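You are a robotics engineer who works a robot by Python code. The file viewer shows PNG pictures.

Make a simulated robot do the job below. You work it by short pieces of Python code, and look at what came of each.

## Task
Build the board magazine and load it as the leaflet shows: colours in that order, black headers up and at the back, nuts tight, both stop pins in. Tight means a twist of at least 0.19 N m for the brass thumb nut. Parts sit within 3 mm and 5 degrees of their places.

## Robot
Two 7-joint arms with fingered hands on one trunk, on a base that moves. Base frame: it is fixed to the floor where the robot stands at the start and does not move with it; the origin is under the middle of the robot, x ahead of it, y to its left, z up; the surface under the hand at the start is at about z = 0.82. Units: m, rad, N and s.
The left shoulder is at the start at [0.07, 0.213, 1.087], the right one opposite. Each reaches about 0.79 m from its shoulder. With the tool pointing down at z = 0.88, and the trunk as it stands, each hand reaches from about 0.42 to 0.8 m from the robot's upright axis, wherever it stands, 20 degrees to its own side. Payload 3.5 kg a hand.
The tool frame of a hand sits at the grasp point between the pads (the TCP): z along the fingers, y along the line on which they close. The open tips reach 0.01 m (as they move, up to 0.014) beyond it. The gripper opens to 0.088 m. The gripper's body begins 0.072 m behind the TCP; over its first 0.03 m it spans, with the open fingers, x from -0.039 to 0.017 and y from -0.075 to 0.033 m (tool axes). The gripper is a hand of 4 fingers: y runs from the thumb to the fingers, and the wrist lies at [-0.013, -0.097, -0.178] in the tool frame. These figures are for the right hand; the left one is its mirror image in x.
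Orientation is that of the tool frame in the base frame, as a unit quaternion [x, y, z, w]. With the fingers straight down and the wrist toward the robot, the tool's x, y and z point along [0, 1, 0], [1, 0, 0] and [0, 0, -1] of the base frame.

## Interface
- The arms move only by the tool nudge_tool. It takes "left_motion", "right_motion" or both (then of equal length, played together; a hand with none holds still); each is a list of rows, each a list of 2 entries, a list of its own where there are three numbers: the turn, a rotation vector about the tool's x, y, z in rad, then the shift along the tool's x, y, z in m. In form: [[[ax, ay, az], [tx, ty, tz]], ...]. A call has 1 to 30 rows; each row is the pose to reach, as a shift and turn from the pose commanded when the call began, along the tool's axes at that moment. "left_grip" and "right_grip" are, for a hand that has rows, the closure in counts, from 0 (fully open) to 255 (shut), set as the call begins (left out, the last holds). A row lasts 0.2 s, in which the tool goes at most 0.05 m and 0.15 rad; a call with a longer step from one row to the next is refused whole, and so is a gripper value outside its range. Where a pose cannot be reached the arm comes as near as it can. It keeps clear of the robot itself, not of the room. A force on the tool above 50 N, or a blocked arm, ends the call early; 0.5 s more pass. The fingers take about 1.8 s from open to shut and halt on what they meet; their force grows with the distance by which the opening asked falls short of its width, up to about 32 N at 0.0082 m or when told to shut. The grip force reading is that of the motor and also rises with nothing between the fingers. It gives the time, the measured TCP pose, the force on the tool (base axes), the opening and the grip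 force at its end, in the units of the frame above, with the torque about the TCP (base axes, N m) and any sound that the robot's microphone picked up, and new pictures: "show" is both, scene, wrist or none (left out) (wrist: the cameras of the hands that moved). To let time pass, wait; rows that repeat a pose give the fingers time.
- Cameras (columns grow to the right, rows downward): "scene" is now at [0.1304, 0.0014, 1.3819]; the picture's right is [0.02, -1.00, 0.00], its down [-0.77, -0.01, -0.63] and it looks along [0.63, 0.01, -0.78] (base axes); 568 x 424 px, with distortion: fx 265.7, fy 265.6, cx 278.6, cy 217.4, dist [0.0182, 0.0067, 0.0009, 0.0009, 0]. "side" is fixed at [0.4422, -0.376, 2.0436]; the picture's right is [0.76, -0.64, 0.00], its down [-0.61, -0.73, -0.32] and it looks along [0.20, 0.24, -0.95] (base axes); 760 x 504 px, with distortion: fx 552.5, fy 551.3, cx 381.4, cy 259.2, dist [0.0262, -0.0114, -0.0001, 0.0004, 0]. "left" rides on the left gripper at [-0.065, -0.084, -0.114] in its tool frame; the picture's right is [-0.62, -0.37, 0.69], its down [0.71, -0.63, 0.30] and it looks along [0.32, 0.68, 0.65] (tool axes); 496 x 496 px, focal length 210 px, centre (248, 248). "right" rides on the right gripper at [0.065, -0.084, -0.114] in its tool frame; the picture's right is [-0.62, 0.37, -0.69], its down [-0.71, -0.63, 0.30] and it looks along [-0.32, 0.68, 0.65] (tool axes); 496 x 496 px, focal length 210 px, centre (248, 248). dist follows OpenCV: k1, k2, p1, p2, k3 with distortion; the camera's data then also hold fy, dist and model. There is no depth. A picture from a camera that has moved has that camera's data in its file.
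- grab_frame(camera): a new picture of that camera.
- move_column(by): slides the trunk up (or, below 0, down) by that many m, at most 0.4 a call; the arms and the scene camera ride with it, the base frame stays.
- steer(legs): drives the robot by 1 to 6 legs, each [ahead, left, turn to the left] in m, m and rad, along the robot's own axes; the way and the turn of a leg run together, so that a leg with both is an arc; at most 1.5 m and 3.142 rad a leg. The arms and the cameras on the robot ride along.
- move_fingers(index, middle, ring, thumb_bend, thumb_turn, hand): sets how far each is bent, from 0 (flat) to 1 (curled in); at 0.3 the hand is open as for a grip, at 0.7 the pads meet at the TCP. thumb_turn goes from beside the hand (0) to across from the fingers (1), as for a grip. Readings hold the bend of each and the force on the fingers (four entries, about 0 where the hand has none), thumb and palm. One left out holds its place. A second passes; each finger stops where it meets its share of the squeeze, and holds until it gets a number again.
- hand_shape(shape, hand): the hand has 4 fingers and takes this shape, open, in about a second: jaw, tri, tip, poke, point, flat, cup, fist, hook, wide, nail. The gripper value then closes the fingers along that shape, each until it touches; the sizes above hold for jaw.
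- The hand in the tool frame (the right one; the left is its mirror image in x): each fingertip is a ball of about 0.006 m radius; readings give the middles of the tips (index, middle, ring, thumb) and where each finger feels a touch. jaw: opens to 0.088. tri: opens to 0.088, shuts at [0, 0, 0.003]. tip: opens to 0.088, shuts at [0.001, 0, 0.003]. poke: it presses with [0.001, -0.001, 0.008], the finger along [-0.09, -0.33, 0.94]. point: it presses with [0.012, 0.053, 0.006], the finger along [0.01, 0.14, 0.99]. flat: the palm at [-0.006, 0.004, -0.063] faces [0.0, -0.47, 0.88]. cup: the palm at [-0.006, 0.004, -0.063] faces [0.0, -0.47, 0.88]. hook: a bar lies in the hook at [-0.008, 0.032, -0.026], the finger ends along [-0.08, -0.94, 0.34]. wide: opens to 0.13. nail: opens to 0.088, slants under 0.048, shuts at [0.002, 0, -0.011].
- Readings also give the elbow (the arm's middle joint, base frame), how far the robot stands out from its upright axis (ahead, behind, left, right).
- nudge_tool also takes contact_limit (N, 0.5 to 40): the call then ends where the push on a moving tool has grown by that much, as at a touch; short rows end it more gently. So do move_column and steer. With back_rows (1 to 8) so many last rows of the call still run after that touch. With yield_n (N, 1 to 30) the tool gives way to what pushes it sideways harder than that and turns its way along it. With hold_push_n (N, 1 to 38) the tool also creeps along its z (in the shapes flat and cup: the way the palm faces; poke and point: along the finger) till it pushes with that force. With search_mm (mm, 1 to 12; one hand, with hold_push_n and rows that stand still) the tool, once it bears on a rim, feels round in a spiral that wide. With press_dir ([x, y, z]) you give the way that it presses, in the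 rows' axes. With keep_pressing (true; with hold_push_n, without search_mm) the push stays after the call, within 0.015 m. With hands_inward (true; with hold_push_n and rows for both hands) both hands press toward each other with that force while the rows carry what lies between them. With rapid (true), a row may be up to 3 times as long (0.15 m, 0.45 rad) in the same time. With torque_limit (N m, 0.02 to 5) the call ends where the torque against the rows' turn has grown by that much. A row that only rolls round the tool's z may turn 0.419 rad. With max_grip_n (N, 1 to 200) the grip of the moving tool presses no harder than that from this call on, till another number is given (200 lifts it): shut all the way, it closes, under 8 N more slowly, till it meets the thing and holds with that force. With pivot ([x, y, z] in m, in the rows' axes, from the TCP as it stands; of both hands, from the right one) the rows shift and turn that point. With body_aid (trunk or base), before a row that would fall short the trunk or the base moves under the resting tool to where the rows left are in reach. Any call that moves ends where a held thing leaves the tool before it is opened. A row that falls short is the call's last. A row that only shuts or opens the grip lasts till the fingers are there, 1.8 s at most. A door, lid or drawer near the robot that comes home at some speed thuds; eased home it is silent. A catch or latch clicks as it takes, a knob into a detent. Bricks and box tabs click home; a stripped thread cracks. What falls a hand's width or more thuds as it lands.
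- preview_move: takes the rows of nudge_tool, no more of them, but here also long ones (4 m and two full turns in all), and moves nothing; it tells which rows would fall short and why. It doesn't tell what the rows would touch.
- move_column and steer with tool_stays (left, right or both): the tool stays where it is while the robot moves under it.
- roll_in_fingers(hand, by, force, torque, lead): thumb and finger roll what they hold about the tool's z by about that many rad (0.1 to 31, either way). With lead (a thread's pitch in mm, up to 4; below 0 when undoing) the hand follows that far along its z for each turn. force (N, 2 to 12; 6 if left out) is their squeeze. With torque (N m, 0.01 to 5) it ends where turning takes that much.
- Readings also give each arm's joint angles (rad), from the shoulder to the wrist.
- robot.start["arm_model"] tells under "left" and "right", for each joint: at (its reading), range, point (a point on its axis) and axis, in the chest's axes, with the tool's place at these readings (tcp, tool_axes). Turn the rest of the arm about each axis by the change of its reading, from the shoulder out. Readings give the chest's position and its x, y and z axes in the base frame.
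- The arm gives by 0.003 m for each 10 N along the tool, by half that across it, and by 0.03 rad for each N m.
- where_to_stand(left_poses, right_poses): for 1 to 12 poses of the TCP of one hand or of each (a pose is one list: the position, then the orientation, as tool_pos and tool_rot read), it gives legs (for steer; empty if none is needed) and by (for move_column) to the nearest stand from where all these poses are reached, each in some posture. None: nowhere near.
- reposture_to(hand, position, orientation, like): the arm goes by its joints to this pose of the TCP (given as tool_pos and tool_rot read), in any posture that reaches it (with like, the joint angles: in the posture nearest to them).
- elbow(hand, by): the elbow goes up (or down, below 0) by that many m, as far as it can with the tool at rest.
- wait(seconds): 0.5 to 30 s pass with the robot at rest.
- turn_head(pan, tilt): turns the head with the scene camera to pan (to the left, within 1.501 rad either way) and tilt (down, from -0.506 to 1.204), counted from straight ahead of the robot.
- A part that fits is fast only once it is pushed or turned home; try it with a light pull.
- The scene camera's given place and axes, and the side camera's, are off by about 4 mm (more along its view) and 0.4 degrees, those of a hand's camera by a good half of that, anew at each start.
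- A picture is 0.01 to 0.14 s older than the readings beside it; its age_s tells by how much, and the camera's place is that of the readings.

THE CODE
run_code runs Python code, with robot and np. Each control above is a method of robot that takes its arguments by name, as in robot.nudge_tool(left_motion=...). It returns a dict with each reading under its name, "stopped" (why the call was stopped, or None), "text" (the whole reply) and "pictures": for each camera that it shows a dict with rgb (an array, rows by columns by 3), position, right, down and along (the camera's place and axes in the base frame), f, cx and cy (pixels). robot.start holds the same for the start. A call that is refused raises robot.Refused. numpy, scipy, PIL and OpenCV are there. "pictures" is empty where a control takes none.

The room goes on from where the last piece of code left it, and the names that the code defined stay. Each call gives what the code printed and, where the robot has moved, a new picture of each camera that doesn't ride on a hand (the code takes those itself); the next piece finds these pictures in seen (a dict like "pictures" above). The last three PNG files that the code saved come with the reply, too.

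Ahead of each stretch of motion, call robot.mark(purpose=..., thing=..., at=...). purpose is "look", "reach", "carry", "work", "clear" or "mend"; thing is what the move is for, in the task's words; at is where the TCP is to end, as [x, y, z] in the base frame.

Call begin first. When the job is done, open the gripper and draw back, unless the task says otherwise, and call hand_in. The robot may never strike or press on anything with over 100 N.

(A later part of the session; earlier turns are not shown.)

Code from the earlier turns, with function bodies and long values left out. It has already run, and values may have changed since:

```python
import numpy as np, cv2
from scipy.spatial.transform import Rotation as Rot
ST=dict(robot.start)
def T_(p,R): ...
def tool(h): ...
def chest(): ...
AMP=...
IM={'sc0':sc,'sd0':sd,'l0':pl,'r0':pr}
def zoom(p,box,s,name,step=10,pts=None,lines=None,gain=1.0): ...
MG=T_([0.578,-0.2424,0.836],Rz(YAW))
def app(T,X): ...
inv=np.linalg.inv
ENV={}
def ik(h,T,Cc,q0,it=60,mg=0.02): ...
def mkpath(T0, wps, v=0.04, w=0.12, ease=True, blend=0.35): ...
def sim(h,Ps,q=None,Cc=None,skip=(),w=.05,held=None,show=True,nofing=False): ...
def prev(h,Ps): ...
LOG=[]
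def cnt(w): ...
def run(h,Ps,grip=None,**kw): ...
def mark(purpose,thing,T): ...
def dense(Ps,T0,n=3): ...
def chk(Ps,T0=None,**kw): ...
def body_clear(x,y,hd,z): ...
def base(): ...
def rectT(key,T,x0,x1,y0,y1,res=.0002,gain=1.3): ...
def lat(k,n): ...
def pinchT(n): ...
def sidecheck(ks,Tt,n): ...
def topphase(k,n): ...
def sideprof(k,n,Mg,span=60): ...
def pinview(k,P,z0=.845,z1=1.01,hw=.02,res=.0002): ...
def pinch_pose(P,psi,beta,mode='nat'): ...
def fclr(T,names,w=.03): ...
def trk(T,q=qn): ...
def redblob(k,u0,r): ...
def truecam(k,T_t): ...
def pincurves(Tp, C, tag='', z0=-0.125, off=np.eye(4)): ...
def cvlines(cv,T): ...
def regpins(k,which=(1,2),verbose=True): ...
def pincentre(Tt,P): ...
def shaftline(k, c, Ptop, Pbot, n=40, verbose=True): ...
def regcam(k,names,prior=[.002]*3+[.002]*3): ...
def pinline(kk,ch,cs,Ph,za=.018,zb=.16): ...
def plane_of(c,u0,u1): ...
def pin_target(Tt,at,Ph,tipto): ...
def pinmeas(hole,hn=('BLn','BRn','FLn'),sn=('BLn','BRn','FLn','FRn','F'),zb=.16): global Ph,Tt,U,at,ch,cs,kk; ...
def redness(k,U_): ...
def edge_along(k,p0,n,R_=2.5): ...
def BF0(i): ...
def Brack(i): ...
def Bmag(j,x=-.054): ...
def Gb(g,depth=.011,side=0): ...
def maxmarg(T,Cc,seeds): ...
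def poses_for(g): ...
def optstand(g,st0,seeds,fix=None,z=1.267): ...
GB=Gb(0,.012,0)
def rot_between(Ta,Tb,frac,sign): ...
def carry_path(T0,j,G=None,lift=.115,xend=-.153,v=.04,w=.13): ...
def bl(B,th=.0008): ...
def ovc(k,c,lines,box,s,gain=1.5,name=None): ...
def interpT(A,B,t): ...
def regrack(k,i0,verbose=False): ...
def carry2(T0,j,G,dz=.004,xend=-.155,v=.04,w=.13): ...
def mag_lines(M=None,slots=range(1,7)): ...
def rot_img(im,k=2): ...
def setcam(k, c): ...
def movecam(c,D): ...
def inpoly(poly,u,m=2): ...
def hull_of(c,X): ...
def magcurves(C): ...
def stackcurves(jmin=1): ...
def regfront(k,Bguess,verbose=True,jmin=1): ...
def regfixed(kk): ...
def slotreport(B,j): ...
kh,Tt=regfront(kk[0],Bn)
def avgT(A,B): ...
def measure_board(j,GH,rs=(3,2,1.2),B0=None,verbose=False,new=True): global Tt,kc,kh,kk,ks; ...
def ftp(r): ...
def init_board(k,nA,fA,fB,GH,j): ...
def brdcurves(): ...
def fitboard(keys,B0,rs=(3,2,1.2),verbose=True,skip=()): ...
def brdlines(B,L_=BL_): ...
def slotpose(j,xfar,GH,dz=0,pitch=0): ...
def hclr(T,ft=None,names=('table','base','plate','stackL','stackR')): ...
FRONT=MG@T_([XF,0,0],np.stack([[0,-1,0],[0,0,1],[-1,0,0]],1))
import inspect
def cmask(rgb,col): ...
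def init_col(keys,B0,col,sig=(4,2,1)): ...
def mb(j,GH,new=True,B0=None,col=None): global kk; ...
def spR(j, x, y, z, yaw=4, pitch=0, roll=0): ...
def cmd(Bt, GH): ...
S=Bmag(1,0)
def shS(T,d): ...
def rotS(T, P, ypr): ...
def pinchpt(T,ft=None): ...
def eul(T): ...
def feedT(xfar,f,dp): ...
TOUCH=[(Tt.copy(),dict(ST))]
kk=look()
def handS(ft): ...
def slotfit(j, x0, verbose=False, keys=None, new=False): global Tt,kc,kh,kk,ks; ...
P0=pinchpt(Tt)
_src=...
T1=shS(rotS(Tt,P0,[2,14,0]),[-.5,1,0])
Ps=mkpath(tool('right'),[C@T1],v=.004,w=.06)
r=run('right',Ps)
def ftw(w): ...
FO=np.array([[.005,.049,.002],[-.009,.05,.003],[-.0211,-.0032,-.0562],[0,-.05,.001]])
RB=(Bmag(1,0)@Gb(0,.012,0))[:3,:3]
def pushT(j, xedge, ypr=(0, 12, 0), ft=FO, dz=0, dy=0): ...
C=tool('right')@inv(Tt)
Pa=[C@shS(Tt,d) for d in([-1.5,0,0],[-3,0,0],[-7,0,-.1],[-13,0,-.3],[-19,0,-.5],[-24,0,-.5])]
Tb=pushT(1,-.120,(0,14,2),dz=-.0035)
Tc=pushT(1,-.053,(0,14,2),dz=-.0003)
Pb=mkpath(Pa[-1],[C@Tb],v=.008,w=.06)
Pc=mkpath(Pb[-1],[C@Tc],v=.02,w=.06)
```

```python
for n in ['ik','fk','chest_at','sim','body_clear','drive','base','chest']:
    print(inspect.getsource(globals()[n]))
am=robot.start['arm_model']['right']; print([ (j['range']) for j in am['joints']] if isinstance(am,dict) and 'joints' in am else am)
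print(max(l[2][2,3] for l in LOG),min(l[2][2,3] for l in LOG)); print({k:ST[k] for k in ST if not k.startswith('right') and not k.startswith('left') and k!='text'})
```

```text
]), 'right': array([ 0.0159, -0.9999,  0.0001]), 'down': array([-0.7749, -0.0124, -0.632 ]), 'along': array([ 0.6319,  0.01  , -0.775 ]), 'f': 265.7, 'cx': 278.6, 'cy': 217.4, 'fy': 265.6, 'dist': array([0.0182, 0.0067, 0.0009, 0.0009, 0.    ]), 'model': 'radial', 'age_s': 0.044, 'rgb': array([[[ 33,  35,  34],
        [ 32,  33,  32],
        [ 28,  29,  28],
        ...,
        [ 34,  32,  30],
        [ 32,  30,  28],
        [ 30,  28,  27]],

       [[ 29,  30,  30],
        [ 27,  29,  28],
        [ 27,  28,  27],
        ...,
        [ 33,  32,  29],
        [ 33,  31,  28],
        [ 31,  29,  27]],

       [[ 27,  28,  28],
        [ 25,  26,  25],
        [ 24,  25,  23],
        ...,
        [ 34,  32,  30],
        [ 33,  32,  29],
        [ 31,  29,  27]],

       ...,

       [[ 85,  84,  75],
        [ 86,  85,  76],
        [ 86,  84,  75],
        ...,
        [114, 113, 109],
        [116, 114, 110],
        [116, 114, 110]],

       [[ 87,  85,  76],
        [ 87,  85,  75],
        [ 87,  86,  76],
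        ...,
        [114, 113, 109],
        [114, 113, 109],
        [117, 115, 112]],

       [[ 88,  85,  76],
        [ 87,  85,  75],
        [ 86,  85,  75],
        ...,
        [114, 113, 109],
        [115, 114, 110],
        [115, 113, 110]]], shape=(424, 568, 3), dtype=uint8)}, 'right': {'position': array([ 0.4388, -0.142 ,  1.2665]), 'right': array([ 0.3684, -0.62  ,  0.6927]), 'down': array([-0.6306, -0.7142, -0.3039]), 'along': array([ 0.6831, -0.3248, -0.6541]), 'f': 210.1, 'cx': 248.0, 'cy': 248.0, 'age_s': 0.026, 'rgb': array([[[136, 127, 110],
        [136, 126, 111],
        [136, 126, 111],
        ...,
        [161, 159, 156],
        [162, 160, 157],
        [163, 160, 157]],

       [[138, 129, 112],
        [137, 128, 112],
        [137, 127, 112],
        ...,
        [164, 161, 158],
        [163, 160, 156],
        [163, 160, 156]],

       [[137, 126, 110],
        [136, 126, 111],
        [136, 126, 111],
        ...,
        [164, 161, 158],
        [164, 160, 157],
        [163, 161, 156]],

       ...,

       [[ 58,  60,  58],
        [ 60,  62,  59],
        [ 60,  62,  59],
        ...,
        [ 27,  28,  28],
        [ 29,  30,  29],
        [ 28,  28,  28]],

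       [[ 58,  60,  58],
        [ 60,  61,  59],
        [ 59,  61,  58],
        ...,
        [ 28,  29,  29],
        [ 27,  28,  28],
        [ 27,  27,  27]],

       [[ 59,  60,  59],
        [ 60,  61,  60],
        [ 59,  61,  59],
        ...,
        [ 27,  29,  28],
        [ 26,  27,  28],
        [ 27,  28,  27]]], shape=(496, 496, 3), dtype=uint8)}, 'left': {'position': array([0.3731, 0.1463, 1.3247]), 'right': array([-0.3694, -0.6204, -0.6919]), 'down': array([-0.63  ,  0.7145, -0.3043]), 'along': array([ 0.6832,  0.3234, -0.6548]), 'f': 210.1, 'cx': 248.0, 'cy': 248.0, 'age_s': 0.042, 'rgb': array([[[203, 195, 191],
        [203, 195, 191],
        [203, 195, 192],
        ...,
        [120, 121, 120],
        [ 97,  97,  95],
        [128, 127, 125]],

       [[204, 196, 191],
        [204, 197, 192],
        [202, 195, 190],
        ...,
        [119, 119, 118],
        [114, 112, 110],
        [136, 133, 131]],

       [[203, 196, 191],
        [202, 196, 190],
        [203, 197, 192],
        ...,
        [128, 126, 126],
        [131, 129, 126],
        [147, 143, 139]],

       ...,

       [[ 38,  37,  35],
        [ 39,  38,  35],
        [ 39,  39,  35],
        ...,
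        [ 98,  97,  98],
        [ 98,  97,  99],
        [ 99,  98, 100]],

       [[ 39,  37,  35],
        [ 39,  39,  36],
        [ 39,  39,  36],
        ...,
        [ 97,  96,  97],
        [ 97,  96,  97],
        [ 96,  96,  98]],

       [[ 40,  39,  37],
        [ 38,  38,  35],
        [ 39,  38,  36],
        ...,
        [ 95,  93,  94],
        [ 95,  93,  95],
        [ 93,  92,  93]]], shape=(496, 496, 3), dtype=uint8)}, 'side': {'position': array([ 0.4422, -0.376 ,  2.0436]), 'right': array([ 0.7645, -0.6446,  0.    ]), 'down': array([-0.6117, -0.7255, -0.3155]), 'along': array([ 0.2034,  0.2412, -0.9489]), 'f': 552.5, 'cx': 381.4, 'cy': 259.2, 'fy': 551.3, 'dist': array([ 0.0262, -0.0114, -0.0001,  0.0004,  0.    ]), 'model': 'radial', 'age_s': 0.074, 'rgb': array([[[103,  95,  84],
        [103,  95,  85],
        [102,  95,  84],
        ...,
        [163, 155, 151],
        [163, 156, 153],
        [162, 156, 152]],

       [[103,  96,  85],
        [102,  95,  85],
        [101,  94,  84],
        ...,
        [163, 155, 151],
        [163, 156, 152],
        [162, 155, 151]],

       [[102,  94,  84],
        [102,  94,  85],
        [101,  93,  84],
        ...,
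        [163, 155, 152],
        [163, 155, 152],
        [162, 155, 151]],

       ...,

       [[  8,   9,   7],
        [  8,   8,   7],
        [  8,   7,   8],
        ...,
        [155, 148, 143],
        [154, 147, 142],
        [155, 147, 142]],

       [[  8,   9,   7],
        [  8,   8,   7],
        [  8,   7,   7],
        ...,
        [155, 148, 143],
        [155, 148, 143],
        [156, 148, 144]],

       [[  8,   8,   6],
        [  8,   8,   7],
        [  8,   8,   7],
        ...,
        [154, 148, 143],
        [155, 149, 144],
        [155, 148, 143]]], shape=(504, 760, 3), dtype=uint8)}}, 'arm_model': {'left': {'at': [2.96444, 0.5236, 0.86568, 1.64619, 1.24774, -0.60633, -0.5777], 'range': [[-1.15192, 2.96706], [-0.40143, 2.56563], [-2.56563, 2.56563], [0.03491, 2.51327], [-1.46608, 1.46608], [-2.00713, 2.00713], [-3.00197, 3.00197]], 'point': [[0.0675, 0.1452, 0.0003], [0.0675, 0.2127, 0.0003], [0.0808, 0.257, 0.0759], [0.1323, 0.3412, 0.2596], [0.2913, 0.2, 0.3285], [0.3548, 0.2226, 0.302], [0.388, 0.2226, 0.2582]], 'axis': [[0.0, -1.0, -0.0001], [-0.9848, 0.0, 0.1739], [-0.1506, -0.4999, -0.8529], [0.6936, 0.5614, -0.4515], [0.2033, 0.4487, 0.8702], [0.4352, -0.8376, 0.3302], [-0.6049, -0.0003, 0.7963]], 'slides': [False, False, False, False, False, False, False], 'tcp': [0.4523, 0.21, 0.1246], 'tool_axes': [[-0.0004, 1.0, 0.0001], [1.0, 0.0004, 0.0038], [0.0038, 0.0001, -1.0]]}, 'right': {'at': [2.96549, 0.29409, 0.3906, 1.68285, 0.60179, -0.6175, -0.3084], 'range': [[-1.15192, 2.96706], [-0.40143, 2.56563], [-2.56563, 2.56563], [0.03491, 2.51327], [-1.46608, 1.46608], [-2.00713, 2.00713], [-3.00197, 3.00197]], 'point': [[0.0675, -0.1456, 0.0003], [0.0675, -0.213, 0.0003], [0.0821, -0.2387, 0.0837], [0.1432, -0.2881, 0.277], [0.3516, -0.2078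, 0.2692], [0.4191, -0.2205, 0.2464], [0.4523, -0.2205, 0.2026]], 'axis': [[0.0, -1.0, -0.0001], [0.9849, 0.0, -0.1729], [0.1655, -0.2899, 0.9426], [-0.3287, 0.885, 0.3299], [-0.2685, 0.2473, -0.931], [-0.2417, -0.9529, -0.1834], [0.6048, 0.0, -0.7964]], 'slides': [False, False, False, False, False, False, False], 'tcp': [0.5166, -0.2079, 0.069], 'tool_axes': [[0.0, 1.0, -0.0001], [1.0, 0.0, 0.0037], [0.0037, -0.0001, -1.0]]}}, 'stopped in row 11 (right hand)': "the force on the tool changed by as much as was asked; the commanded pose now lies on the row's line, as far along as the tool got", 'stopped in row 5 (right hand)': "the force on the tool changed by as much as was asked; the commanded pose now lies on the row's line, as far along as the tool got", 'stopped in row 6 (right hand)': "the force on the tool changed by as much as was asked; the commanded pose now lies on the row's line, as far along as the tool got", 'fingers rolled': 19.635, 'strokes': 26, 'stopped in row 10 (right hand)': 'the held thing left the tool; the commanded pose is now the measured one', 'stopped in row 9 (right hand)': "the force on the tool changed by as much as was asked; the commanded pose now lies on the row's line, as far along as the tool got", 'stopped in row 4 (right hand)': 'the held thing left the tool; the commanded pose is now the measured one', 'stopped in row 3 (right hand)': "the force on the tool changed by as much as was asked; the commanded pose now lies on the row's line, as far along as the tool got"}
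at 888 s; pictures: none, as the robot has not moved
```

```python
rg=AMP['right'][3]
def bestq(T,Cc,q0):
    # largest joint margin along the self-motion, starting from q0
    best=(-9,None)
    q,e=ik('right',T,Cc,q0,80,0.0)
    for mg in(0.0,.05,.1,.15,.2,.3,.4):
        q,e=ik('right',T,Cc,np.clip(q,rg[:,0]+mg,rg[:,1]-mg),80,mg)
        if e>1e-3: break
        best=(mg,q.copy())
    if best[1] is None: return -round(e,3),q
    return best
q0=np.array(ST['right_joint angles']); Cc=chest(); b0=base(); print(b0,Cc[:3,3])
for j in(1,3,6):
    for ypr in((0,14,2),(0,5,2),(0,-5,2),(-15,5,2),(15,5,2),(0,14,-20),(0,14,20)):
        o=[]
        for back in(0,.04,.08,.12):
            C2=Cc.copy(); C2[:3,3]-=MG[:3,0]*back
            o.append((bestq(pushT(j,-.053,ypr),C2,q0)[0],bestq(pushT(j,-.12,ypr),C2,q0)[0]))
        print(j,ypr,o)
```

```text
[-0.0138  0.1301  0.074 ] [-0.0099  0.1326  1.2678]
1 (0, 14, 2) [(np.float64(-0.043), 0.3), (np.float64(-0.106), 0.0), (np.float64(-0.165), np.float64(-0.063)), (np.float64(-0.22), np.float64(-0.125))]
1 (0, 5, 2) [(0.05, 0.4), (np.float64(-0.052), 0.2), (np.float64(-0.112), np.float64(-0.003)), (np.float64(-0.17), np.float64(-0.072))]
1 (0, -5, 2) [(0.15, 0.4), (np.float64(-0.007), 0.3), (np.float64(-0.07), 0.1), (np.float64(-0.122), np.float64(-0.033))]
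1 (-15, 5, 2) [(0.0, 0.3), (np.float64(-0.069), 0.15), (np.float64(-0.139), np.float64(-0.008)), (np.float64(-0.109), np.float64(-0.092))]
1 (15, 5, 2) [(0.0, 0.4), (np.float64(-0.058), 0.15), (np.float64(-0.112), np.float64(-0.026)), (np.float64(-0.164), np.float64(-0.076))]
1 (0, 14, -20) [(np.float64(-0.014), 0.2), (np.float64(-0.049), 0.05), (np.float64(-0.085), np.float64(-0.071)), (np.float64(-0.126), np.float64(-0.06))]
1 (0, 14, 20) [(np.float64(-0.044), 0.4), (np.float64(-0.086), 0.0), (np.float64(-0.14), np.float64(-0.05)), (np.float64(-0.191), np.float64(-0.104))]
3 (0, 14, 2) [(np.float64(-0.034), 0.4), (np.float64(-0.096), 0.0), (np.float64(-0.153), np.float64(-0.056)), (np.float64(-0.206), np.float64(-0.115))]
3 (0, 5, 2) [(0.05, 0.4), (np.float64(-0.056), 0.3), (np.float64(-0.104), 0.0), (np.float64(-0.16), np.float64(-0.062))]
3 (0, -5, 2) [(0.2, 0.4), (0.0, 0.4), (np.float64(-0.057), 0.15), (np.float64(-0.112), np.float64(-0.024))]
3 (-15, 5, 2) [(0.0, 0.3), (np.float64(-0.037), 0.15), (np.float64(-0.073), np.float64(-0.021)), (np.float64(-0.196), np.float64(-0.048))]
3 (15, 5, 2) [(0.05, 0.4), (np.float64(-0.053), 0.4), (np.float64(-0.095), np.float64(-0.004)), (np.float64(-0.147), np.float64(-0.058))]
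3 (0, 14, -20) [(np.float64(-0.06), 0.2), (np.float64(-0.135), 0.0), (np.float64(-0.088), np.float64(-0.084)), (np.float64(-0.126), np.float64(-0.156))]
3 (0, 14, 20) [(np.float64(-0.023), 0.4), (np.float64(-0.062), 0.15), (np.float64(-0.115), np.float64(-0.042)), (np.float64(-0.17), np.float64(-0.095))]
6 (0, 14, 2) [(0.4, 0.3), (np.float64(-0.093), 0.4), (np.float64(-0.142), np.float64(-0.047)), (np.float64(-0.161), 0.4)]
6 (0, 5, 2) [(0.4, 0.3), (np.float64(-0.042), 0.4), (np.float64(-0.094), 0.0), (np.float64(-0.108), np.float64(-0.056))]
6 (0, -5, 2) [(0.4, 0.3), (0.05, 0.4), (np.float64(-0.053), 0.4), (np.float64(-0.105), np.float64(-0.009))]
6 (-15, 5, 2) [(np.float64(-0.018), 0.2), (np.float64(-0.086), 0.3), (np.float64(-0.143), np.float64(-0.045)), (np.float64(-0.212), np.float64(-0.106))]
6 (15, 5, 2) [(0.4, 0.4), (np.float64(-0.03), 0.4), (np.float64(-0.079), 0.4), (np.float64(-0.126), np.float64(-0.046))]
6 (0, 14, -20) [(np.float64(-0.073), 0.2), (np.float64(-0.124), np.float64(-0.042)), (np.float64(-0.188), np.float64(-0.087)), (np.float64(-0.245), np.float64(-0.146))]
6 (0, 14, 20) [(np.float64(-0.003), 0.4), (np.float64(-0.055), 0.4), (np.float64(-0.096), 0.4), (np.float64(-0.15), 0.4)]
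at 888 s; pictures: none, as the robot has not moved
```

```python
def f2(x): return round(float(x),3)
for j in(1,3,6):
    for ypr in((0,14,2),(0,8,2),(0,3,2)):
        o=[]
        for fw in(0,.02,.04,.06,.08):
            C2=Cc.copy(); C2[:3,3]+=MG[:3,0]*fw
            o.append((f2(bestq(pushT(j,-.053,ypr),C2,q0)[0]),f2(bestq(pushT(j,-.12,ypr),C2,q0)[0])))
        print(j,ypr,o)
for j in range(1,7):
    o=[]
    for fw in(0,.02,.04,.06):
        C2=Cc.copy(); C2[:3,3]+=MG[:3,0]*fw
        o.append([f2(bestq(rotS(Bmag(j,x)@GB,(Bmag(j,x)@GB)[:3,3],[0,p,0]),C2,q0)[0]) for x,p in((-.192,0),(-.155,-12),(-.1,10),(-.054,15))])
    print('pinch',j,o)
for fw in(0,.02,.04,.06): print(fw,body_clear(b0[0]+fw,b0[1],b0[2],1.268))
print(ST['stands out'])
for p in(3,5,8,14): print(p,hclr(pushT(1,-.054,(0,p,2)),FO))
```

```text
1 (0, 14, 2) [(-0.043, 0.3), (-0.002, 0.4), (0.1, 0.4), (0.2, 0.4), (0.4, 0.4)]
1 (0, 8, 2) [(0.0, 0.4), (0.1, 0.4), (0.2, 0.4), (0.3, 0.4), (0.4, 0.4)]
1 (0, 3, 2) [(0.05, 0.4), (0.15, 0.4), (0.3, 0.4), (0.4, 0.4), (0.4, 0.4)]
3 (0, 14, 2) [(-0.034, 0.4), (-0.002, 0.4), (0.15, 0.3), (0.4, 0.3), (0.4, 0.3)]
3 (0, 8, 2) [(0.0, 0.4), (0.15, 0.4), (0.4, 0.3), (0.4, 0.3), (0.4, 0.2)]
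3 (0, 3, 2) [(0.1, 0.4), (0.3, 0.4), (0.4, 0.3), (0.4, 0.3), (0.4, 0.3)]
6 (0, 14, 2) [(0.4, 0.3), (0.4, 0.3), (0.4, 0.2), (0.3, 0.2), (0.3, 0.15)]
6 (0, 8, 2) [(0.1, 0.3), (0.4, 0.2), (0.4, 0.2), (0.3, 0.15), (0.3, 0.1)]
6 (0, 3, 2) [(0.4, 0.3), (0.4, 0.2), (0.3, 0.2), (0.3, 0.15), (0.2, 0.1)]
pinch 1 [[0.4, 0.3, 0.1, -0.066], [0.4, 0.4, 0.2, -0.03], [0.4, 0.4, 0.3, 0.0], [0.4, 0.4, 0.4, 0.1]]
pinch 2 [[0.4, 0.4, 0.15, -0.06], [0.4, 0.4, 0.2, -0.021], [0.4, 0.4, 0.3, 0.05], [0.4, 0.4, 0.4, 0.15]]
pinch 3 [[0.4, 0.4, 0.15, -0.057], [0.4, 0.4, 0.3, -0.02], [0.4, 0.4, 0.4, 0.05], [0.4, 0.4, 0.4, 0.15]]
pinch 4 [[0.4, 0.4, 0.2, -0.055], [0.4, 0.4, 0.4, -0.022], [0.3, 0.4, 0.4, 0.05], [0.3, 0.4, 0.4, 0.2]]
pinch 5 [[0.3, 0.4, 0.2, -0.054], [0.3, 0.4, 0.4, -0.02], [0.3, 0.4, 0.4, 0.05], [0.3, 0.4, 0.3, 0.4]]
pinch 6 [[0.2, 0.4, 0.4, -0.053], [0.2, 0.4, 0.4, -0.02], [0.2, 0.3, 0.3, 0.1], [0.2, 0.3, 0.3, 0.4]]
0 [(0.081, 'wallL', 'upper'), ('col', 0.498)]
0.02 [(0.082, 'wallL', 'upper'), ('col', 0.478)]
0.04 [(0.083, 'wallL', 'upper'), ('col', 0.458)]
0.06 [(0.085, 'wallL', 'upper'), ('col', 0.438)]
[0.525, 0.265, 0.416, 0.528]
3 [(1.4, 'base', 13), (17.6, 'table', 13)]
5 [(2.2, 'base', 13), (18.3, 'table', 13)]
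8 [(3.2, 'base', 13), (18.5, 'plate', 21)]
14 [(5.3, 'base', 12), (19.4, 'plate', 21)]
at 888 s; pictures: none, as the robot has not moved
```

```python
C2=Cc.copy(); C2[:3,3]+=MG[:3,0]*.05
print([ (i,Brack(i)[:3,3].round(3).tolist()) for i in range(1,7)])
qp=[l[0] for l in LOG if l[1][2,2]<-.95][-1]; print(qp)
for i,j in((2,2),(1,3),(4,4),(5,5),(6,6)):
    T0=Brack(i)@GB
    for nm,CC in(('now',Cc),('near',C2)):
        m,q=bestq(T0,CC,qp); print(i,j,nm,'pick margin',m,end=' ')
        Ps=carry2(T0,j,GB); sim('right',dense(Ps,T0),q=q,Cc=CC,w=.002,nofing=True)
```

```text
[(1, [0.514, -0.079, 0.924]), (2, [0.554, -0.076, 0.924]), (3, [0.594, -0.073, 0.924]), (4, [0.633, -0.07, 0.924]), (5, [0.673, -0.067, 0.924]), (6, [0.713, -0.064, 0.924])]
[ 2.196  0.168  0.005  1.688  0.007  0.134 -0.164]
2 2 now pick margin 0.4 90 rows; ik err 0.0002; margin 0.21; q [ 2.74  1.79 -0.63  1.89 -0.41  0.34  1.23] elbow [ 0.084 -0.359  1.185] 
   [(0.043, 'brd1', 'hand', 0), (0.046, 'brd2', 'hand', 0), (0.068, 'plate', 'hand', 0), (0.069, 'nutFL', 'hand', 0), (0.071, 'nutBL', 'hand', 0), (0.085, 'rodFL', 'hand', 30)]
2 2 near pick margin 0.4 90 rows; ik err 0.0002; margin 0.09; q [ 2.81  1.68 -0.96  1.95 -0.7   0.33  1.22] elbow [ 0.141 -0.361  1.209] 
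   [(0.043, 'brd1', 'hand', 0), (0.046, 'brd2', 'hand', 0), (0.068, 'plate', 'hand', 0), (0.069, 'nutFL', 'hand', 0), (0.071, 'nutBL', 'hand', 0), (0.085, 'rodFL', 'hand', 30)]
1 3 now pick margin 0.4 90 rows; ik err 0.0002; margin 0.17; q [ 2.72  1.68 -0.64  1.96 -0.45  0.38  1.3 ] elbow [ 0.095 -0.366  1.213] 
   [(0.046, 'brd1', 'hand', 0), (0.054, 'brd2', 'hand', 0), (0.068, 'plate', 'hand', 0), (0.069, 'nutFL', 'hand', 0), (0.076, 'stackL', 'hand', 0), (0.08, 'rodFL', 'hand', 3)]
1 3 near pick margin 0.4 90 rows; ik err 0.0002; margin 0.03; q [ 2.82  1.59 -1.    2.03 -0.73  0.36  1.25] elbow [ 0.15  -0.365  1.234] 
   [(0.046, 'brd1', 'hand', 0), (0.054, 'brd2', 'hand', 0), (0.068, 'plate', 'hand', 0), (0.069, 'nutFL', 'hand', 0), (0.076, 'stackL', 'hand', 0), (0.08, 'rodFL', 'hand', 3)]
4 4 now pick margin 0.4 90 rows; ik err 0.0002; margin 0.21; q [ 2.74  1.56 -0.69  2.04 -0.49  0.42  1.36] elbow [ 0.108 -0.368  1.244] 
   [(0.046, 'brd4', 'hand', 0), (0.054, 'brd5', 'hand', 0), (0.063, 'brd2', 'hand', 0), (0.069, 'nutBL', 'hand', 0), (0.069, 'plate', 'hand', 0), (0.076, 'nutFL', 'hand', 27)]
4 4 near pick margin 0.4 90 rows; ik err 0.0002; margin 0.09; q [ 2.82  1.5  -1.01  2.11 -0.76  0.39  1.28] elbow [ 0.158 -0.366  1.26 ] 
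   [(0.046, 'brd4', 'hand', 0), (0.054, 'brd5', 'hand', 0), (0.063, 'brd2', 'hand', 0), (0.069, 'nutBL', 'hand', 0), (0.069, 'plate', 'hand', 0), (0.076, 'nutFL', 'hand', 27)]
5 5 now pick margin 0.4 90 rows; ik err 0.0002; margin 0.16; q [ 2.81  1.46 -0.77  2.11 -0.52  0.44  1.42] elbow [ 0.118 -0.368  1.273] 
   [(0.043, 'brd4', 'hand', 0), (0.046, 'brd5', 'hand', 0), (0.054, 'brd6', 'hand', 0), (0.07, 'nutBL', 'hand', 0), (0.071, 'plate', 'hand', 35), (0.075, 'nutFL', 'hand', 27)]
5 5 near pick margin 0.4 90 rows; ik err 0.0002; margin 0.08; q [ 2.88  1.41 -1.08  2.18 -0.77  0.4   1.31] elbow [ 0.163 -0.364  1.286] 
   [(0.043, 'brd4', 'hand', 0), (0.046, 'brd5', 'hand', 0), (0.054, 'brd6', 'hand', 0), (0.07, 'nutBL', 'hand', 0), (0.071, 'plate', 'hand', 35), (0.075, 'nutFL', 'hand', 27)]
6 6 now pick margin 0.4 90 rows; ik err 0.0002; margin 0.04; q [ 2.93  1.37 -0.88  2.17 -0.51  0.45  1.47] elbow [ 0.12  -0.366  1.299] 
   [(0.043, 'brd5', 'hand', 0), (0.046, 'brd6', 'hand', 0), (0.063, 'brd4', 'hand', 0), (0.063, 'leaflet', 'hand', 0), (0.074, 'nutFL', 'hand', 27), (0.075, 'plate', 'hand', 35)]
6 6 near pick margin 0.4 90 rows; ik err 0.0002; margin 0.00; q [ 2.96  1.32 -1.15  2.25 -0.77  0.4   1.33] elbow [ 0.164 -0.362  1.312] 
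   [(0.043, 'brd5', 'hand', 0), (0.046, 'brd6', 'hand', 0), (0.063, 'brd4', 'hand', 0), (0.063, 'leaflet', 'hand', 0), (0.074, 'nutFL', 'hand', 27), (0.075, 'plate', 'hand', 35)]
at 888 s; pictures: none, as the robot has not moved
```

```python
mark('clear','green board',Pa[-1])
r=run('right',Pa,grip=cnt(.011)); ftp(r); print(r['right_touch'],r['right_shape'])
B=slotfit(1,-.113,new=True); print(eul(Tt),hclr(Tt)); print(app(inv(S)@Tt,np.array(ST['right_fingertips']))*1000)
```

```text
t 889.2 stopped: None | pos [0.4547, -0.2548, 0.8436] F [0.0, -0.3, 0.4] M [0.01, 0.03, -0.04] w 0.0094 ff 0.1
  q [2.815, 2.126, -0.215, 1.866, 0.267, 0.777, 1.007] elbow [0.0656, -0.3225, 1.1061] chest [-0.01, 0.1324, 1.2678] fingers [0.2, 0.2, 0.0, 0.0, 0.0, 0.0]
  extra {"right joints allow a turn about the tool's z of": [2.618, -0.349]}
  err mm [-0.2774  0.1316 -0.623 ] deg [-0.  0.  0.]
t 889.2 bend [0.65, 0.69, 1.0, 0.66, 1.0] tips [[0.0041, 0.0108, 0.0038], [-0.0066, 0.0086, 0.0014], [0.0007, -0.0071, 0.0022]] ff [0.2, 0.2, 0.0] w 0.0094 0.1 F [0.0, -0.3, 0.4]
Traceback (most recent call last):
  File "code294", line 2, in <module>
    r=run('right',Pa,grip=cnt(.011)); ftp(r); print(r['right_touch'],r['right_shape'])
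                                                    ~^^^^^^^^^^^^^^^
KeyError: 'right_touch'
at 889 s; pictures: scene, side
```

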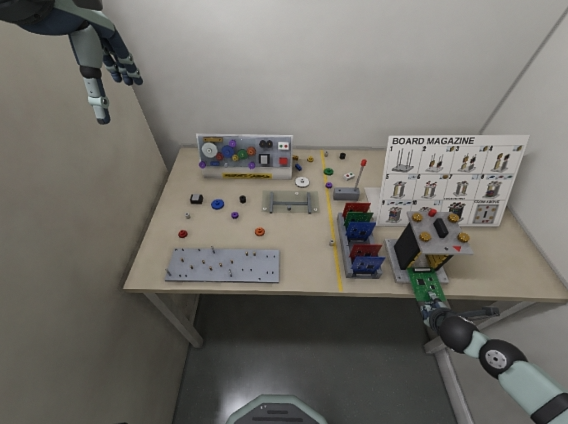

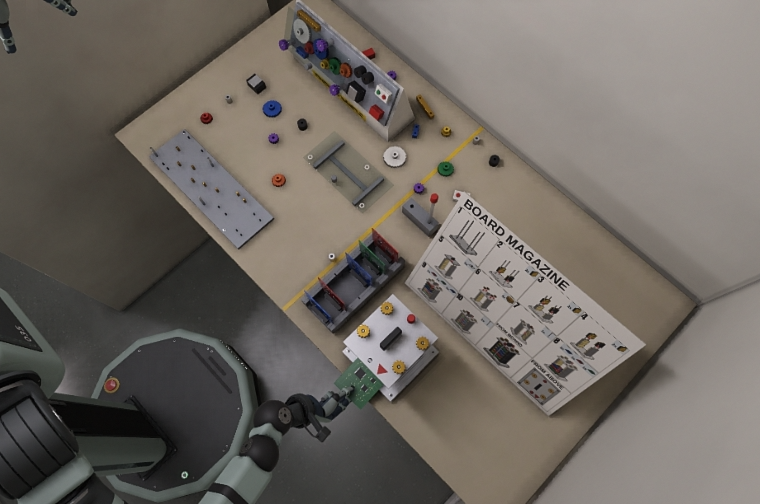

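```python
B=slotfit(1,-.135,new=True,verbose=True); print(eul(Tt),hclr(Tt)); print(app(inv(S)@Tt,np.array(ST['right_fingertips']))*1000)
zoom(IM[kk[0]],(120,215,310,375),6,'b.png',gain=1.5)
rectT(kh,FRONT,-.06,.06,-.015,.05,res=.0001,gain=1.6).save('c.png')
```

```text
r209 {'ps+1': (11, 0.13, 0.13), 'ps-1': (9, -0.03, 0.03), 'outL': (12, 0.07, 0.16), 'midL': (12, -0.08, 0.14), 'loL': (9, -0.2, 0.26), 'hiL': (2, -0.24, 0.63), 'outR': (10, -0.69, 0.69), 'midR': (13, -0.01, 0.05), 'inR': (12, 0.15, 0.17), 'loR': (9, -0.15, 0.19), 'hiR': (2, 0.49, 0.49)}
sd [0.22 0.05 0.12 1.2  5.79 1.08]
pos mm [-0.07 -0.42 -0.35] rot deg [-0.07 -1.21  0.12]
r209c {'near': (7, 0.0, 0.19), 'sideA': (12, -0.16, 0.16), 'sideB': (8, 0.21, 0.32), 'hN': (16, 0.01, 0.07)}
sc209c {'oA': (8, 0.37, 0.4), 'oB': (8, 0.37, 0.38), 'oN': (6, 0.04, 0.23)}
sd209c {'oA': (8, 0.08, 0.1), 'oB': (8, 0.39, 0.41), 'oN': (8, 0.03, 0.07)}
sd [0.23 0.17 0.51 5.73 5.1  3.05]
far L [-38.3  41.   -1.3] far R [-35.3 -38.9  -0.9] near L [-138.1   37.2   -7.1] near R [-135.1  -42.8   -6.6] roll,pitch,yaw deg [-0.25 -3.33  2.18]
r209c box (122, 220, 292, 376) s 3
sc209c box (397, 258, 454, 308) s 5
sd209c box (327, 342, 398, 415) s 4
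[ -5.2  18.  -14.2] [(15.1, 'table', 0), (36.2, 'base', 20)]
[[-123.8645   -7.3067  -12.4496]
 [-125.3453    3.7783  -12.3116]
 [-175.9815   25.5104   12.8071]
 [-119.6005    0.2431    3.6546]]
at 889 s; pictures: a.png, b.png, c.png
```

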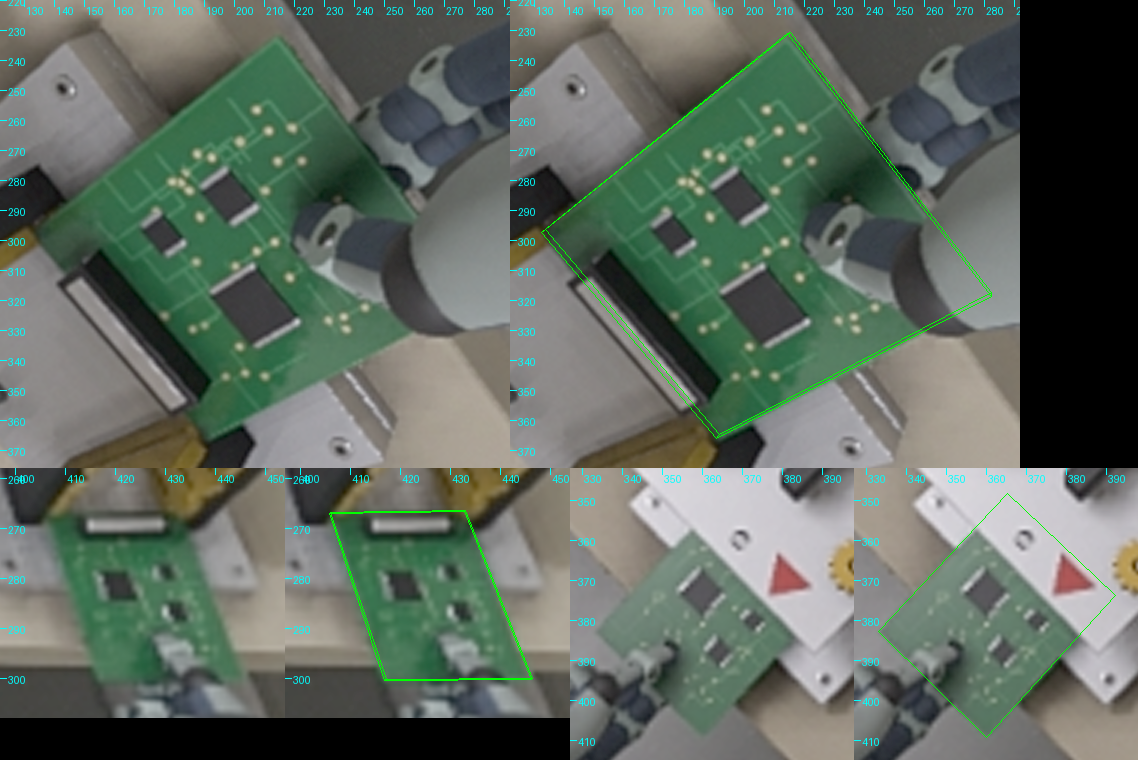

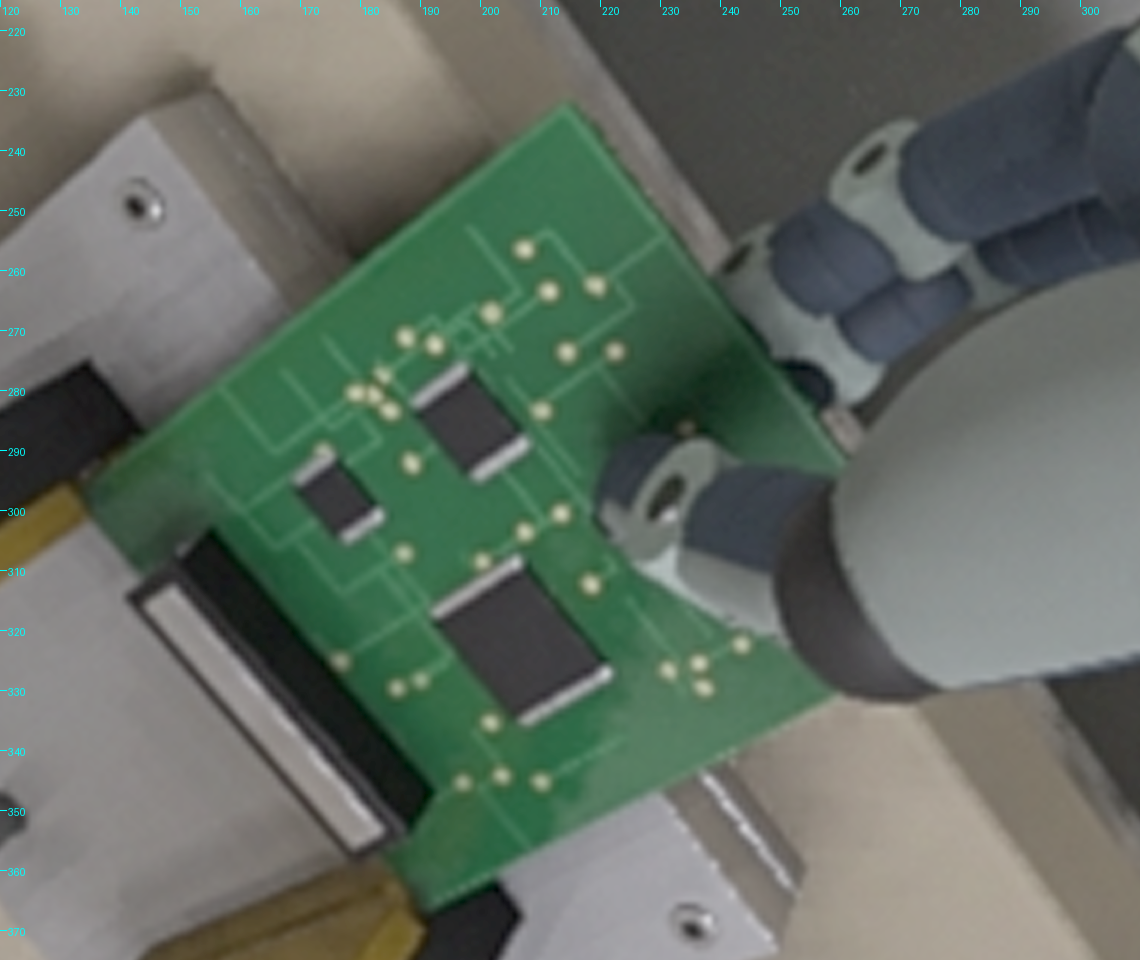

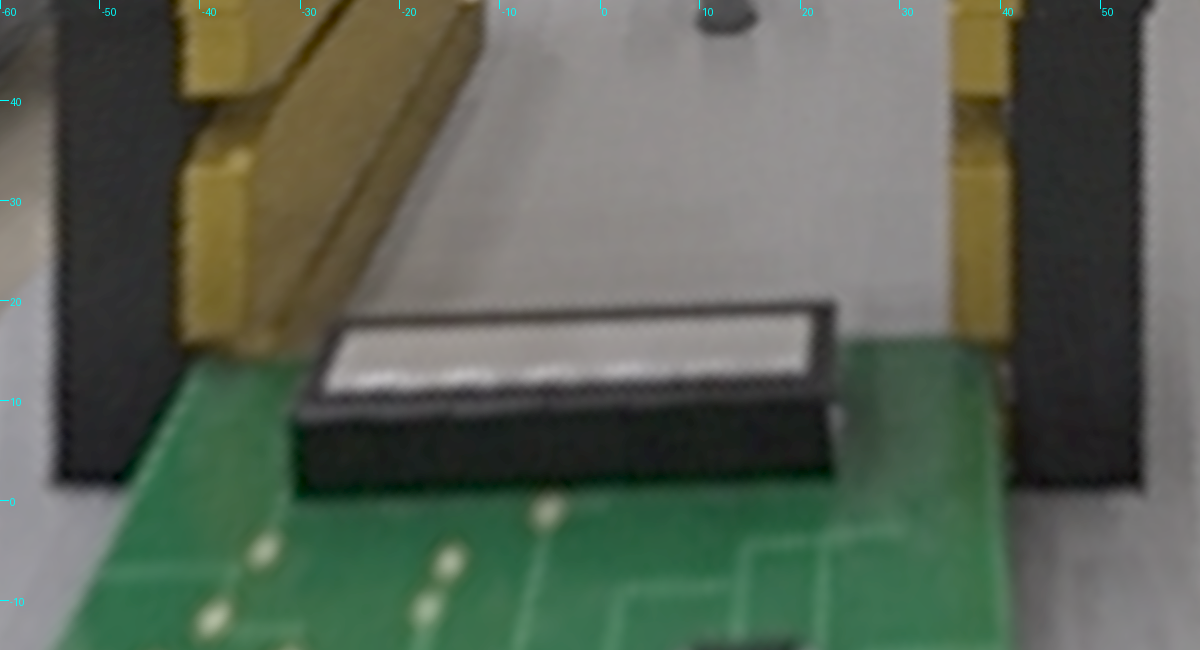

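```python
C=tool('right')@inv(Tt); ftn=np.array(ST['right_fingertips'])
for d in([24,1.5,5],[27,1.5,5.5],[30,1.5,6]): 
    T=shS(Tt,d); print(d,hclr(T),[hclr(T,ftw(w))[0] for w in(.012,.02,.03)])
Ps=[C@shS(Tt,d) for d in([1.5,0,.3],[4,.2,1],[7.5,.5,2],[11,.8,3],[15,1.1,4],[19,1.4,5],[23,1.6,5.6],[26,1.7,6])]
prev('right',Ps); chk(Ps,nofing=True)
```

```text
[24, 1.5, 5] [(6.3, 'table', 13), (15.1, 'base', 0)] [(4.2, 'table', 12), (1.8, 'table', 12), (-0.9, 'table', 11)]
[27, 1.5, 5.5] [(5.2, 'table', 13), (12.3, 'base', 0)] [(3.5, 'table', 13), (1.3, 'table', 12), (-1.7, 'table', 12)]
[30, 1.5, 6] [(4.7, 'table', 13), (9.6, 'base', 0)] [(2.4, 'table', 13), (1.0, 'table', 13), (-2.0, 'table', 12)]
every row is in reach
24 rows; ik err 0.0000; margin 0.02; q [ 2.95  2.17 -0.23  1.8   0.37  0.8   1.01] elbow [ 0.085 -0.314  1.093] 
   [(0.051, 'table', 'hand', 23), (0.074, 'base', 'hand', 22), (0.095, 'stackL', 'hand', 23), (0.096, 'plate', 'cam', 23), (0.101, 'stackR', 'hand', 23)]
at 889 s; pictures: scene, side
```

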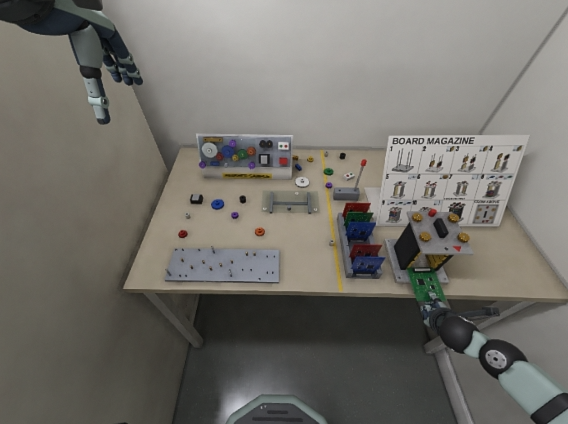

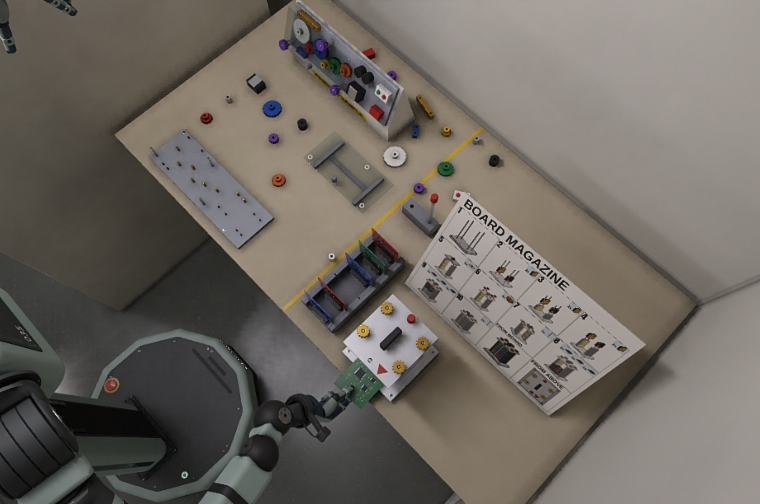

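```python
Ps=[C@shS(Tt,d) for d in([1.5,0,.3],[4,.2,1],[7.5,.5,2],[11,.9,3.2],[15,1.3,4.4],[18,1.6,5.2],[20,1.7,5.6])]
mark('mend','green board',Ps[-1])
r=run('right',Ps); ftp(r)
B=slotfit(1,-.117,new=True); print(eul(Tt),hclr(Tt)); ftn=np.array(ST['right_fingertips']); print(app(inv(S)@Tt,ftn)*1000)
q0=np.array(ST['right_joint angles']); Cc=chest()
Pm=app(Tt,(ftn[0]+ftn[1])/2)
for dp,dx in((6,14),(10,16),(14,18)):
    T=shS(rotS(Tt,Pm,[0,dp,5]),[dx,0,0]); o=[]
    for fw in(.02,.03,.04,.05,.06):
        C2=Cc.copy(); C2[:3,3]+=MG[:3,0]*fw; o.append(f2(bestq(T,C2,q0)[0]))
    print(dp,dx,eul(T),o,hclr(T),[hclr(T,ftw(w))[0] for w in(.012,.02,.03)])
```

```text
t 891.0 stopped: None | pos [0.4741, -0.251, 0.8496] F [-0.1, 0.3, 0.2] M [-0.02, 0.02, 0.04] w 0.0094 ff 0.1
  q [2.906, 2.157, -0.222, 1.833, 0.342, 0.798, 1.016] elbow [0.081, -0.3144, 1.0953] chest [-0.0098, 0.1324, 1.2678] fingers [0.2, 0.0, 0.0, 0.0, 0.0, 0.0]
  extra {"right joints allow a turn about the tool's z of": [2.618, -0.349]}
  err mm [-0.2898  0.5901 -0.0216] deg [-0.  0. -0.]
t 891.0 bend [0.65, 0.69, 1.0, 0.66, 1.0] tips [[0.0041, 0.0108, 0.0038], [-0.0066, 0.0086, 0.0014], [0.0007, -0.0071, 0.0022]] ff [0.2, 0.0, 0.0] w 0.0094 0.1 F [-0.1, 0.3, 0.2]
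far L [-18.7  41.4  -3. ] far R [-16.1 -38.6  -2.9] near L [-118.6   38.1   -0.8] near R [-116.   -41.8   -0.7] roll,pitch,yaw deg [-0.08  1.26  1.85]
r210c box (126, 219, 291, 369) s 3
sc210c box (395, 253, 452, 300) s 5
sd210c box (333, 335, 404, 408) s 4
[ -5.2  17.7 -14.2] [(7.3, 'table', 12), (18.9, 'base', 0)]
[[-103.9742   -5.2897   -9.0875]
 [-105.4429    5.7969   -8.9485]
 [-156.209    27.5653   15.8748]
 [ -99.8017    2.2405    7.0499]]
6 14 [-3.8 24.1 -9.2] [0.0, 0.05, 0.1, 0.15, 0.2] [(3.9, 'table', 13), (5.0, 'base', 0)] [(1.5, 'table', 13), (-0.3, 'table', 13), (-2.6, 'table', 12)]
10 16 [-3.9 28.1 -9.1] [-0.048, -0.019, 0.0, 0.05, 0.1] [(3.1, 'base', 0), (5.2, 'table', 13)] [(2.3, 'base', 0), (0.8, 'table', 13), (-1.4, 'table', 12)]
14 18 [-4.1 32.  -9. ] [-0.086, -0.069, -0.051, -0.026, -0.002] [(1.2, 'base', 0), (6.6, 'table', 13)] [(0.5, 'base', 0), (1.7, 'base', 0), (-0.2, 'table', 12)]
at 891 s; pictures: scene, side, a.png
```

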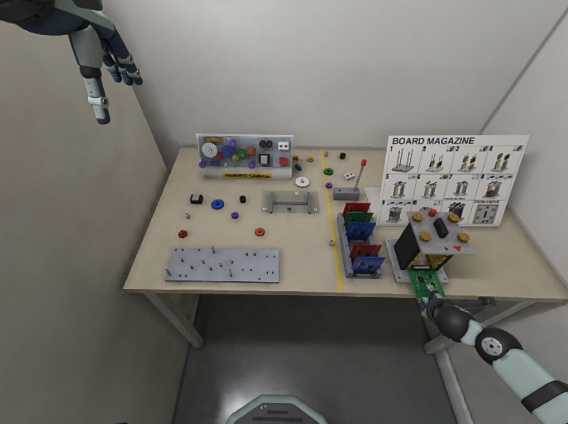

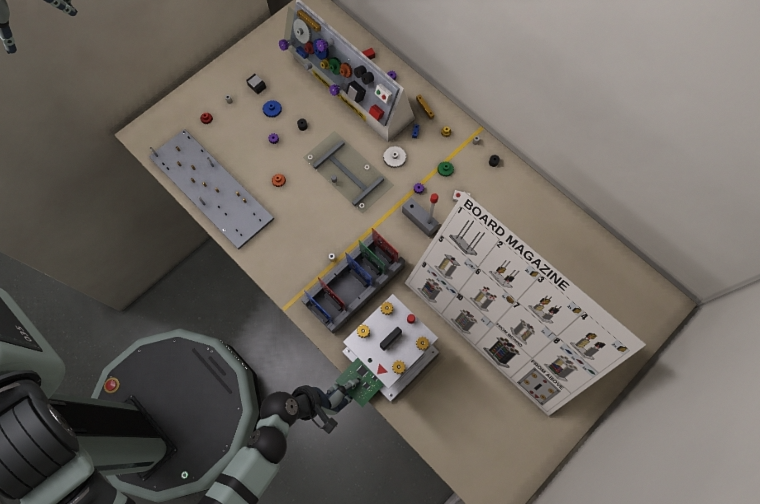

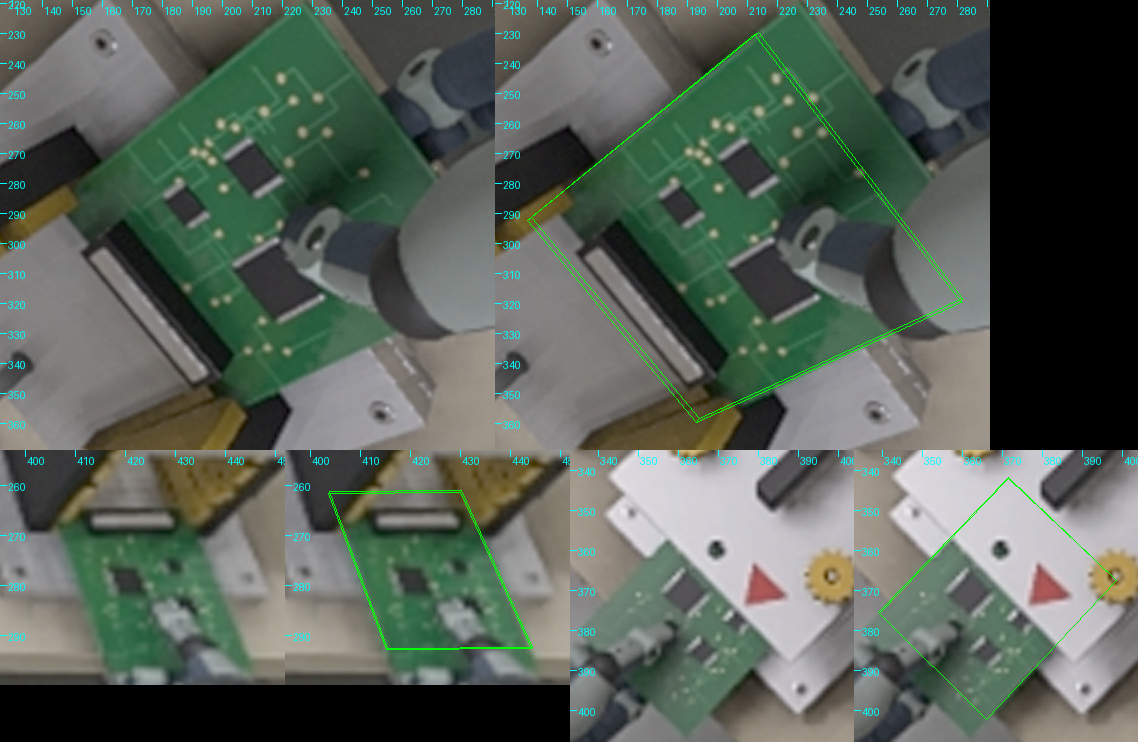

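```python
B=slotfit(1,-.132,verbose=True); print(app(inv(B)@Tt,ftn)*1000); print(app(inv(S)@Tt,ftn)*1000)
rectT(kh,FRONT,-.06,.06,-.015,.05,res=.0001,gain=1.6).save('c.png')
```

```text
r210 {'ps+1': (11, 0.18, 0.23), 'ps-1': (10, -0.04, 0.08), 'outL': (12, 0.05, 0.1), 'midL': (13, -0.22, 0.24), 'loL': (7, 0.35, 0.72), 'hiL': (9, -0.3, 0.3), 'outR': (11, -0.63, 0.63), 'midR': (14, 0.12, 0.14), 'inR': (4, 0.05, 0.05), 'loR': (2, 0.06, 0.78), 'hiR': (9, -0.04, 0.34)}
sd [0.19 0.06 0.12 1.25 5.4  1.19]
pos mm [-1.31  1.07  0.82] rot deg [-0.09 -0.88  0.2 ]
r210c {'near': (6, -0.01, 0.04), 'sideA': (10, -0.08, 0.1), 'sideB': (5, -0.03, 0.08), 'hN': (16, -0.02, 0.06)}
sc210c {'oA': (8, 0.13, 0.14), 'oB': (8, -0.2, 0.36), 'oN': (7, 0.27, 0.27)}
sd210c {'oA': (8, 0.11, 0.14), 'oB': (8, 0.25, 0.25), 'oN': (7, -0.08, 0.16)}
sd [0.21 0.16 0.51 5.33 4.9  3.09]
far L [-32.   40.9  -2. ] far R [-29.3 -39.   -2.3] near L [-132.    37.6   -1.7] near R [-129.3  -42.4   -2. ] roll,pitch,yaw deg [0.17 0.19 1.92]
r210c box (134, 208, 307, 366) s 3
sc210c box (397, 257, 454, 305) s 5
sd210c box (328, 340, 400, 413) s 4
[[ 26.5454  -3.8183  -7.1347]
 [ 25.4486   7.3117  -7.0333]
 [-24.6314  30.8456  17.5716]
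 [ 30.921    3.6179   8.9926]]
[[-103.9946   -5.3097   -9.0705]
 [-105.4635    5.7769   -8.9312]
 [-156.2225   27.5448   15.9068]
 [ -99.8174    2.2208    7.0656]]
at 891 s; pictures: a.png, c.png
```

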